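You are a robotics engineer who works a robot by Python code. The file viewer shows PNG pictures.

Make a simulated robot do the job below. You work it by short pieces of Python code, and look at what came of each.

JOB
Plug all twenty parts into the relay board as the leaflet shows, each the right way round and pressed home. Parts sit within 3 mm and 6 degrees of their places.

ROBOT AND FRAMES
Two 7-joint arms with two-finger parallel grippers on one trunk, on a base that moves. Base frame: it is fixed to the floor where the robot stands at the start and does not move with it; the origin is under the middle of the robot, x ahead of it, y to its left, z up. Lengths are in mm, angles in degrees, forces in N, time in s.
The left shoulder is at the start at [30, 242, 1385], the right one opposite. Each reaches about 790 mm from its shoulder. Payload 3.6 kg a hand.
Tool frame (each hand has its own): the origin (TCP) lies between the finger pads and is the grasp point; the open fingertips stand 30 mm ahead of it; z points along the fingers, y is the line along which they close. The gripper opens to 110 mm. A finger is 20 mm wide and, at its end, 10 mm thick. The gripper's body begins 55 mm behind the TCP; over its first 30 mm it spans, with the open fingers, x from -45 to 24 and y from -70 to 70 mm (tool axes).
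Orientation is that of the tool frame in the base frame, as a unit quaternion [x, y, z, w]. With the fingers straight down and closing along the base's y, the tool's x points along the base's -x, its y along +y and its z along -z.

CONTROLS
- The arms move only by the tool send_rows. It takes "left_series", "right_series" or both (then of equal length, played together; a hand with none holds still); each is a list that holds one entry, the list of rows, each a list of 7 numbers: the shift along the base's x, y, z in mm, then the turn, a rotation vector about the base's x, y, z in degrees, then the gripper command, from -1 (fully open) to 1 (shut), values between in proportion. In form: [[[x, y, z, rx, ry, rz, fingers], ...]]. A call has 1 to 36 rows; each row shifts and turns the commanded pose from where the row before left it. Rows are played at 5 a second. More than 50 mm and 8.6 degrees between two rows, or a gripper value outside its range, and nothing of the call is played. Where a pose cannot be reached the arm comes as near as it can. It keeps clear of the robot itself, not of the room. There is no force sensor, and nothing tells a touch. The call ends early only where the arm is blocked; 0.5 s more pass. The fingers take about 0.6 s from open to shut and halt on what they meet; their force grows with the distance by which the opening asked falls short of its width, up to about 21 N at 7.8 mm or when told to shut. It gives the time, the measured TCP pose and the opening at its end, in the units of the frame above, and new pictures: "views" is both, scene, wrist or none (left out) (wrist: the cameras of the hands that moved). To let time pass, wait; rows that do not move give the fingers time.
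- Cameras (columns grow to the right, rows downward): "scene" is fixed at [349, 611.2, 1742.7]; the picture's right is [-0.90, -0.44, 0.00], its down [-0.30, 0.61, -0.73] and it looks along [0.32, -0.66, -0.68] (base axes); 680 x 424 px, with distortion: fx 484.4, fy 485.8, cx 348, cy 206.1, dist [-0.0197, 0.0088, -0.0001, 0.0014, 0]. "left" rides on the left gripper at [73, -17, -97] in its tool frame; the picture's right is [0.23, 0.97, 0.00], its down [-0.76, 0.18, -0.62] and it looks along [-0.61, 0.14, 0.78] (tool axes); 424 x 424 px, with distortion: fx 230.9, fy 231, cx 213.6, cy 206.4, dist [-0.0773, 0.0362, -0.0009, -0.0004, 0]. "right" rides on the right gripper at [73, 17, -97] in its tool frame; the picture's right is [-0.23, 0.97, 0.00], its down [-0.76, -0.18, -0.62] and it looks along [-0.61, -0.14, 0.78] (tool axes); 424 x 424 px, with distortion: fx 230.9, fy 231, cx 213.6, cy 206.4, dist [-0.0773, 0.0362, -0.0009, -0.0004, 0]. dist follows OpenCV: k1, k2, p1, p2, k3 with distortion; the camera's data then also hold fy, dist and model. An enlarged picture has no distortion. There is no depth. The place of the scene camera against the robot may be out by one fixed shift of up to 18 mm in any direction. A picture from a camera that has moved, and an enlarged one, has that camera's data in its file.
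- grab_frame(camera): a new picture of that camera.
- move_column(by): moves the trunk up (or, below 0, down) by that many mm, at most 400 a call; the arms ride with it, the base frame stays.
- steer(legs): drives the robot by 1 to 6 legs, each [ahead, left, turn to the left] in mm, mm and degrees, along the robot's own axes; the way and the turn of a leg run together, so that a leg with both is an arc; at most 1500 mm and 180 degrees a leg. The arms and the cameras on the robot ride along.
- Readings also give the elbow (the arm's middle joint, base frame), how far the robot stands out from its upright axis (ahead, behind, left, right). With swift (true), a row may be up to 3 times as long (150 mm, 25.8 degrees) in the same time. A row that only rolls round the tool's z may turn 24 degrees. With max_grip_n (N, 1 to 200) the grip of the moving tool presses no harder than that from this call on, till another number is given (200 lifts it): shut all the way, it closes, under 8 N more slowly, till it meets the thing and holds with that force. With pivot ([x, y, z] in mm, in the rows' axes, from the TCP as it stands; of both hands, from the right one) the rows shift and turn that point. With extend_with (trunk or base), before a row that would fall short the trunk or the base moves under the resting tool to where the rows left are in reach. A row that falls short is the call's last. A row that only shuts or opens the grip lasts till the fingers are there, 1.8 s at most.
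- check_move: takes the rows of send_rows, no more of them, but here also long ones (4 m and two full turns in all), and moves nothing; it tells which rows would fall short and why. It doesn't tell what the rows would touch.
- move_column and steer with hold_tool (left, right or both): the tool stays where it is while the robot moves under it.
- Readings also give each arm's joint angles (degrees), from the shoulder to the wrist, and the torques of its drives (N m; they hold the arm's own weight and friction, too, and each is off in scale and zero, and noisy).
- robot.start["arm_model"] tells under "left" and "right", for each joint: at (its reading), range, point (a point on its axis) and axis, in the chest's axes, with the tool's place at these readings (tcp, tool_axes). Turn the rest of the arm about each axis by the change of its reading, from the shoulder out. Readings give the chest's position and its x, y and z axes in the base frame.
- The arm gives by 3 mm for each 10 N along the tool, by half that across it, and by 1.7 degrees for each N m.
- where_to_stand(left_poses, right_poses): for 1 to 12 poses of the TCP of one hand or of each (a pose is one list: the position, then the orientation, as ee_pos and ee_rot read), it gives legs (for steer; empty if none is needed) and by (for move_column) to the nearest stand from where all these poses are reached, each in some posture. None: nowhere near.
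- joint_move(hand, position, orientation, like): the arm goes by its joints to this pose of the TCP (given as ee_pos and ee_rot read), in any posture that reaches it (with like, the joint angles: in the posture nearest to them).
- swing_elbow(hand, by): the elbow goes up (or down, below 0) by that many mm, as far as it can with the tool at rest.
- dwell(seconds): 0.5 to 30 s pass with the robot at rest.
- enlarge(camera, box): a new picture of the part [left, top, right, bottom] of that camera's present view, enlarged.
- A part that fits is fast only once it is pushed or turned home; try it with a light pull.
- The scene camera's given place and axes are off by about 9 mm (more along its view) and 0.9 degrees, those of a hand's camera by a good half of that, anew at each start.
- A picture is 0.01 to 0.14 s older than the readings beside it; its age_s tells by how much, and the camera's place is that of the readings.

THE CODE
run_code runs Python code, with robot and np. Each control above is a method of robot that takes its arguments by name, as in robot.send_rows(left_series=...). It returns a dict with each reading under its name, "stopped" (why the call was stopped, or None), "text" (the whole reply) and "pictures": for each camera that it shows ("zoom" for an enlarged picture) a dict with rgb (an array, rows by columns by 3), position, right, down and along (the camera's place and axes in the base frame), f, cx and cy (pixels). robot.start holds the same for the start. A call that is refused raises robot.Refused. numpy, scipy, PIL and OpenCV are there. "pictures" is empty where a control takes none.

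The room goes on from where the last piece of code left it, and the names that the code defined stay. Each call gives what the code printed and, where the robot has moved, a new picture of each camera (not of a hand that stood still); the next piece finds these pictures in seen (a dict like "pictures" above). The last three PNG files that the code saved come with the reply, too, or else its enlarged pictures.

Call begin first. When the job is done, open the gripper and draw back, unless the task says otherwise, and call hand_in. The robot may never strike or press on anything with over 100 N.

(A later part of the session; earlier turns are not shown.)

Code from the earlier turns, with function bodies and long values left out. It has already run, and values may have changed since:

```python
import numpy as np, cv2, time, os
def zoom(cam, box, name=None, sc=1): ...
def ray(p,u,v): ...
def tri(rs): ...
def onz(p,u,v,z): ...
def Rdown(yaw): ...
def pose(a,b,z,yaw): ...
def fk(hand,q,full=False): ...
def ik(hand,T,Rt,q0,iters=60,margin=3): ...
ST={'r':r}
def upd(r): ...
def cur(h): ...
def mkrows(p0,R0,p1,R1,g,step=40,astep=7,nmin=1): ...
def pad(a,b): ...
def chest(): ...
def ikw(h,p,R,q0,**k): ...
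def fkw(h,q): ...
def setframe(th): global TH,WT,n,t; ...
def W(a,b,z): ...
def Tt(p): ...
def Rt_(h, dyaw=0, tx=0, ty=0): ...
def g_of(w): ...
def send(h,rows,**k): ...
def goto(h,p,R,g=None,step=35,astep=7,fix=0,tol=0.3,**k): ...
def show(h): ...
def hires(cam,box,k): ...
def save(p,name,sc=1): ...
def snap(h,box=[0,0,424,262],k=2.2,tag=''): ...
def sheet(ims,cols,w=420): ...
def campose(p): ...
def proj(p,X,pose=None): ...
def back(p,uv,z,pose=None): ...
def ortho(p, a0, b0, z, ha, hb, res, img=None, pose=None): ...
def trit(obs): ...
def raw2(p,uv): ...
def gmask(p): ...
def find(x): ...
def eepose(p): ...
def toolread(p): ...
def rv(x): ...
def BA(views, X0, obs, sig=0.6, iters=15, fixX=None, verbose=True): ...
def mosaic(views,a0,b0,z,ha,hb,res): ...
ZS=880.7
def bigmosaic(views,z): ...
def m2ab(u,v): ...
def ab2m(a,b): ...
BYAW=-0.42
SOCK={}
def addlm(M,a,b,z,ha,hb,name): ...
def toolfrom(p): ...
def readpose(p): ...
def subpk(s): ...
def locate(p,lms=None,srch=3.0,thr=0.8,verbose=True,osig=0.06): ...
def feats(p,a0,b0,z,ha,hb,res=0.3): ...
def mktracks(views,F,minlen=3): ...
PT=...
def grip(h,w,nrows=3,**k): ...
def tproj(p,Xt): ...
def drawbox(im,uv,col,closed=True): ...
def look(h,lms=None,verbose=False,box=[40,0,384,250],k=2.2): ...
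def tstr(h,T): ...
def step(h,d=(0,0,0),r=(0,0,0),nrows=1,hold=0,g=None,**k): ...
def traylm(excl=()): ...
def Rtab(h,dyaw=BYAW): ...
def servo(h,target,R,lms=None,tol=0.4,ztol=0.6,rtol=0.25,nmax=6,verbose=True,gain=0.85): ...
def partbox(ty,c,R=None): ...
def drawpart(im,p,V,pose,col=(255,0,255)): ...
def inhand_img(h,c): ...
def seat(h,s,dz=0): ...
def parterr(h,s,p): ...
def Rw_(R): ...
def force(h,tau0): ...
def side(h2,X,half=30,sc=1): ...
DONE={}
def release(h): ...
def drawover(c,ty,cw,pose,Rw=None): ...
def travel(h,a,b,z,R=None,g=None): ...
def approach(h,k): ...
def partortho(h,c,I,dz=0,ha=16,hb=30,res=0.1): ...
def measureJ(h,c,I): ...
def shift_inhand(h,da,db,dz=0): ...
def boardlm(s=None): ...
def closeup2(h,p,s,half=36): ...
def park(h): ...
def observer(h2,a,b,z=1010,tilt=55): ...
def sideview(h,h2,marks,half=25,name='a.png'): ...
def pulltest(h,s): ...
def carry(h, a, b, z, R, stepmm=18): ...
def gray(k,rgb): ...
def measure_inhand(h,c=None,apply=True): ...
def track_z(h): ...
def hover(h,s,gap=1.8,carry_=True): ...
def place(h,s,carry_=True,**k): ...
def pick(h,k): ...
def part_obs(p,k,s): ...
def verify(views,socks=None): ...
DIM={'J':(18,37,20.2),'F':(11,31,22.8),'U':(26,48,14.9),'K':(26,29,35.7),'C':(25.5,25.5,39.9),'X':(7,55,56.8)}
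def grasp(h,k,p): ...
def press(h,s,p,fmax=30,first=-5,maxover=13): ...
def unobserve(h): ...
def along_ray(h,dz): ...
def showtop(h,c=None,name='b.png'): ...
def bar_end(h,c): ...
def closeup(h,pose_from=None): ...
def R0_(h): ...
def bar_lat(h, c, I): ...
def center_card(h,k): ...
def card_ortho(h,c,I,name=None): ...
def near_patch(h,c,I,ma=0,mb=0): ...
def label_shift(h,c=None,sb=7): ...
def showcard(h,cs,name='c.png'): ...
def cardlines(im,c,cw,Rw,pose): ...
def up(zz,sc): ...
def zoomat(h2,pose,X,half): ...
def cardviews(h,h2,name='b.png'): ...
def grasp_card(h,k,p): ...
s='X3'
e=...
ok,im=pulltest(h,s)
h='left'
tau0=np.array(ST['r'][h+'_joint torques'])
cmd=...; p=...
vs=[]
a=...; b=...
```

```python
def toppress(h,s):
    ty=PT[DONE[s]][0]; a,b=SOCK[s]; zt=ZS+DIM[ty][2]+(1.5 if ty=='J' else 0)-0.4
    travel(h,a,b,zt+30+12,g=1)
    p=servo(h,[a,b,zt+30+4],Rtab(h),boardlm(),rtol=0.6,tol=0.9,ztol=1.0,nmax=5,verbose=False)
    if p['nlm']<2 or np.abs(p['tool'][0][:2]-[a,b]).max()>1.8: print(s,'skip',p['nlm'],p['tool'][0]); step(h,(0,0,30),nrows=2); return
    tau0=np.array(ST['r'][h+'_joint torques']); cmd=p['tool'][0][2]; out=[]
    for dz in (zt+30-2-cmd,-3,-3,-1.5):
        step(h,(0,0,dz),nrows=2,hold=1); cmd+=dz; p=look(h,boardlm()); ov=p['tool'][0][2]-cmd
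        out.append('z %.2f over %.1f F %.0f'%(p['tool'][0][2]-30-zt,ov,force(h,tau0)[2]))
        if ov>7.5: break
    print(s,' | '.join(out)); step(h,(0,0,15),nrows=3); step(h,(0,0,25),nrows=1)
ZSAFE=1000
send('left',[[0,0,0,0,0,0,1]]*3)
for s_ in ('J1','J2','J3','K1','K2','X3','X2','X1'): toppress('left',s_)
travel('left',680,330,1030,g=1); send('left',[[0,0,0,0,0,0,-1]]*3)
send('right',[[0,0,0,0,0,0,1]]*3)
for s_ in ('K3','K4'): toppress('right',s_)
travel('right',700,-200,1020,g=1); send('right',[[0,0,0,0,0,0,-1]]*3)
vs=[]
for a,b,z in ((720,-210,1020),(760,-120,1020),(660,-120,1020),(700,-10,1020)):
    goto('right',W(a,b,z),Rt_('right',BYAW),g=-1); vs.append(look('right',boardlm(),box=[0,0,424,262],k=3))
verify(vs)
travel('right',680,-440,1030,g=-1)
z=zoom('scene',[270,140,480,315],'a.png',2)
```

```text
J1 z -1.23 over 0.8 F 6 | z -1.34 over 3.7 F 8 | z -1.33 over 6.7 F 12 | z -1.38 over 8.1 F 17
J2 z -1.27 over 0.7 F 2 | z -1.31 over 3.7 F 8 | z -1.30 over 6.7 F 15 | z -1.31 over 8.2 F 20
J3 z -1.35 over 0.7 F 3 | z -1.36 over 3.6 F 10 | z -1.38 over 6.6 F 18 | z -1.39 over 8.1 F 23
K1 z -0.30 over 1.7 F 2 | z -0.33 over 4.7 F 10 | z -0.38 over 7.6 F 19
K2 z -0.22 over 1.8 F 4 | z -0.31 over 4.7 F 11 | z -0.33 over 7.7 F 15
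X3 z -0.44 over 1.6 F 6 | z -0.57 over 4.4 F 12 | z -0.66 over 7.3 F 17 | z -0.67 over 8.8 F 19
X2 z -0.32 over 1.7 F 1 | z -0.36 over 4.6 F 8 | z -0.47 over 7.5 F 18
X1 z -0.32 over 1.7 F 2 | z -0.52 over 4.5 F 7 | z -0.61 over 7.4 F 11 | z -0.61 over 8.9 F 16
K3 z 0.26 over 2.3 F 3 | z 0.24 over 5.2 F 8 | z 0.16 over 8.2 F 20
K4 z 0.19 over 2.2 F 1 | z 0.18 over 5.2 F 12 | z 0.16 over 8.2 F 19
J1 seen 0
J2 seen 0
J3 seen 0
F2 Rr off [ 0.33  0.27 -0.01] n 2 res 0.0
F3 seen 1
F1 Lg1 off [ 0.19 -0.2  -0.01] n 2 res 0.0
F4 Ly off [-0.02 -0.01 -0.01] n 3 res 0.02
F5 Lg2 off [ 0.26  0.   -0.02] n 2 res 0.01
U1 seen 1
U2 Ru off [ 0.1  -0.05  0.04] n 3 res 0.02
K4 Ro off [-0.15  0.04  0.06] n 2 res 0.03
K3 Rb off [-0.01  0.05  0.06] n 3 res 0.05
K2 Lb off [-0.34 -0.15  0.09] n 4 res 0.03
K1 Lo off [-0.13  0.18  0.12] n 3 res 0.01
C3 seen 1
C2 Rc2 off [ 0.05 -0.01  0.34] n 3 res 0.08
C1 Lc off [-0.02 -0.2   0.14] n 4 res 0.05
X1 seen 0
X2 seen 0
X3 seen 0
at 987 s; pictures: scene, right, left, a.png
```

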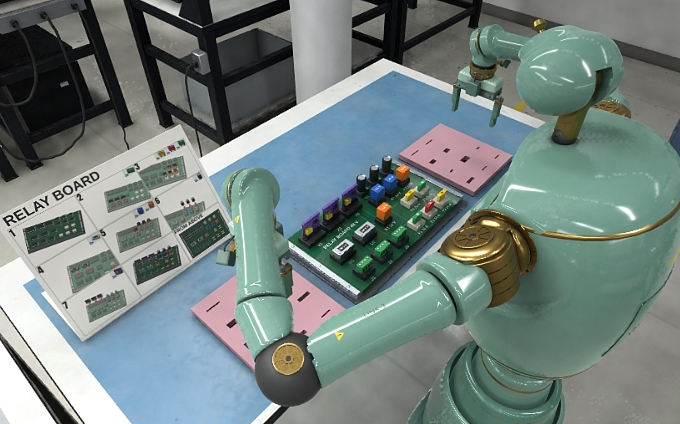

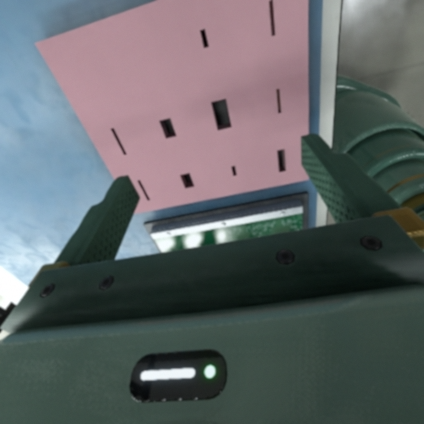

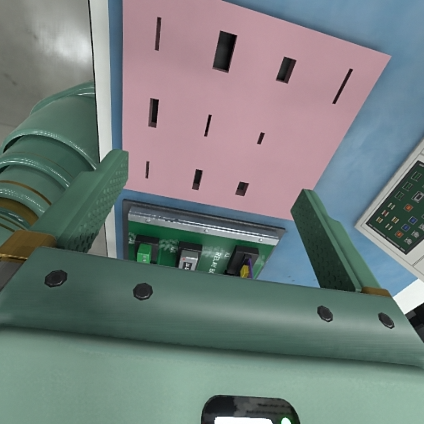

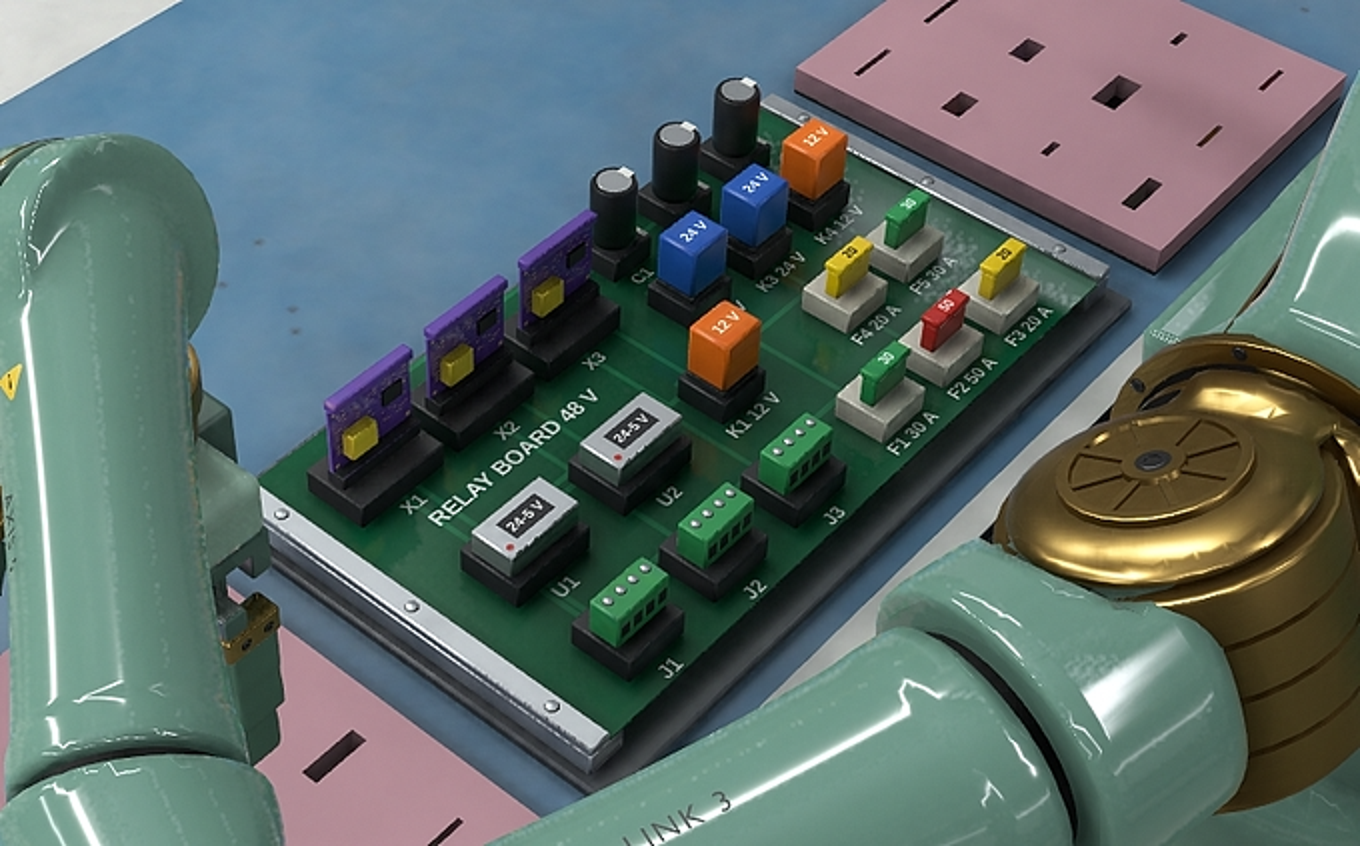

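```python
send('right',[[0,0,0,0,0,0,1]]*3)
for s_ in ('C3','C2','C1'): toppress('right',s_)
travel('right',700,-380,1030,g=1); send('right',[[0,0,0,0,0,0,-1]]*3)
goto('right',W(620,-470,1060),Rt_('right'),g=-1); goto('left',W(620,400,1060),Rt_('left'),g=-1)
r=upd(robot.dwell(seconds=2)); print(r['text'])
z=zoom('scene',[275,145,475,305],'a.png',2)
```

```text
C3 z -0.20 over 1.8 F 3 | z -0.19 over 4.8 F 12 | z -0.20 over 7.8 F 15
C2 z -0.02 over 2.0 F 5 | z -0.11 over 4.9 F 12 | z -0.11 over 7.9 F 19
C1 z 0.07 over 2.1 F 4 | z 0.10 over 5.1 F 9 | z -0.02 over 8.0 F 15
time: 1019.3
left_ee_pos: [701.6, 226.1, 1059.6]
left_ee_rot: [0.793, 0.609, 0.001, 0.001]
left_width: 109.9
left_joint angles: [70.4, 93.1, -50.1, 118.0, 140.0, -123.8, -20.5]
left_joint torques: [6.32, 5.84, 6.54, -0.89, -0.03, -0.05, -0.08]
left_elbow: [466.6, 391.3, 1195.6]
right_ee_pos: [478.1, -612.7, 1060.6]
right_ee_rot: [-0.606, 0.795, 0.0, -0.001]
right_width: 109.7
right_joint angles: [85.5, 87.2, -63.1, 122.5, 142.7, -128.0, -8.3]
right_joint torques: [6.19, 1.84, 6.0, 0.21, 0.12, 0.08, 0.13]
right_elbow: [203.6, -683.9, 1188.6]
trunk travel left (down, up): [-299.0, 464.0]
robot x, y, heading: [237.5, -120.4, -15.5]
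stands out: [431.0, 307.0, 618.0, 618.0]
chest position: [290.0, -133.1, 1187.2]
chest axes: [[0.9539, -0.2613, -0.1476], [0.2642, 0.9645, 0.0], [0.1423, -0.039, 0.989]]
at 1019 s; pictures: scene, right, left, a.png
```

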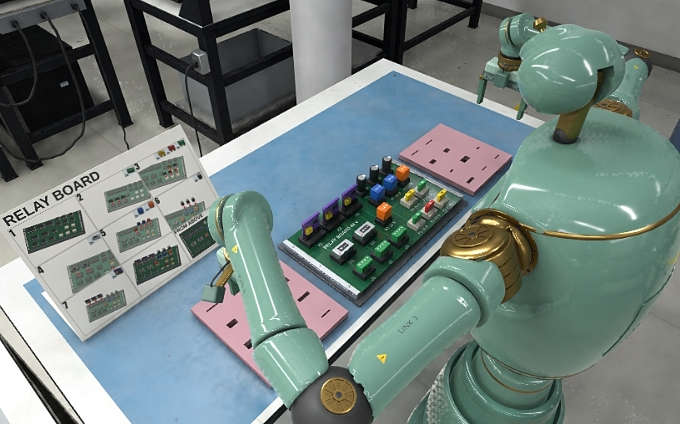

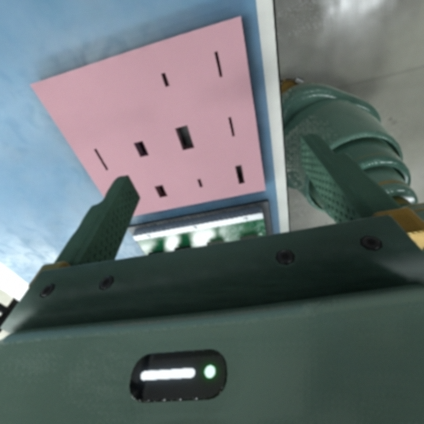

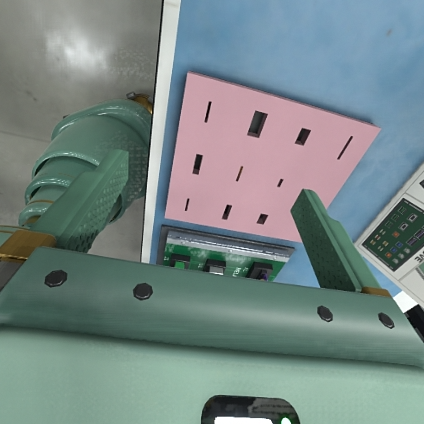

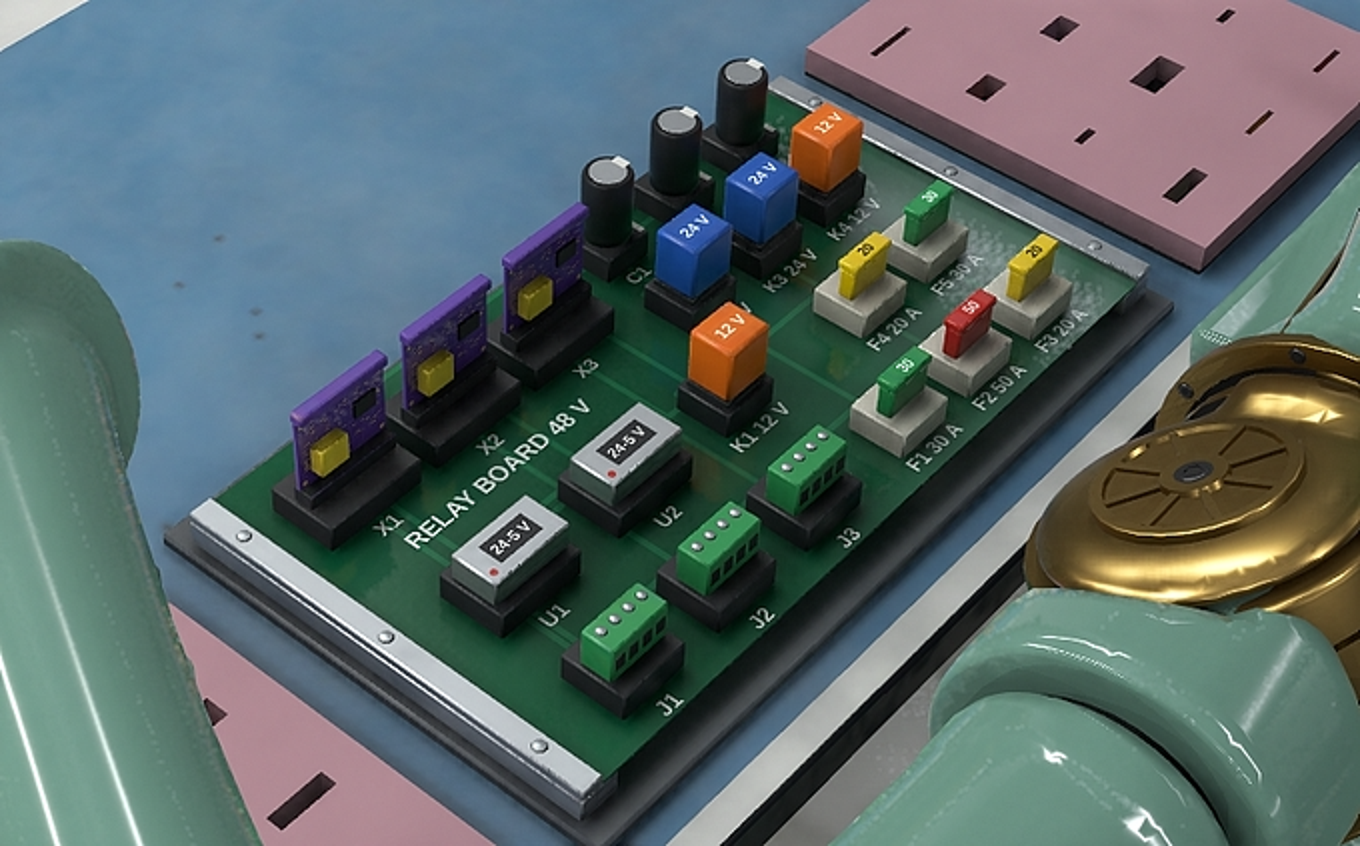

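Request:
hand_in()

```text
Handed in.
```

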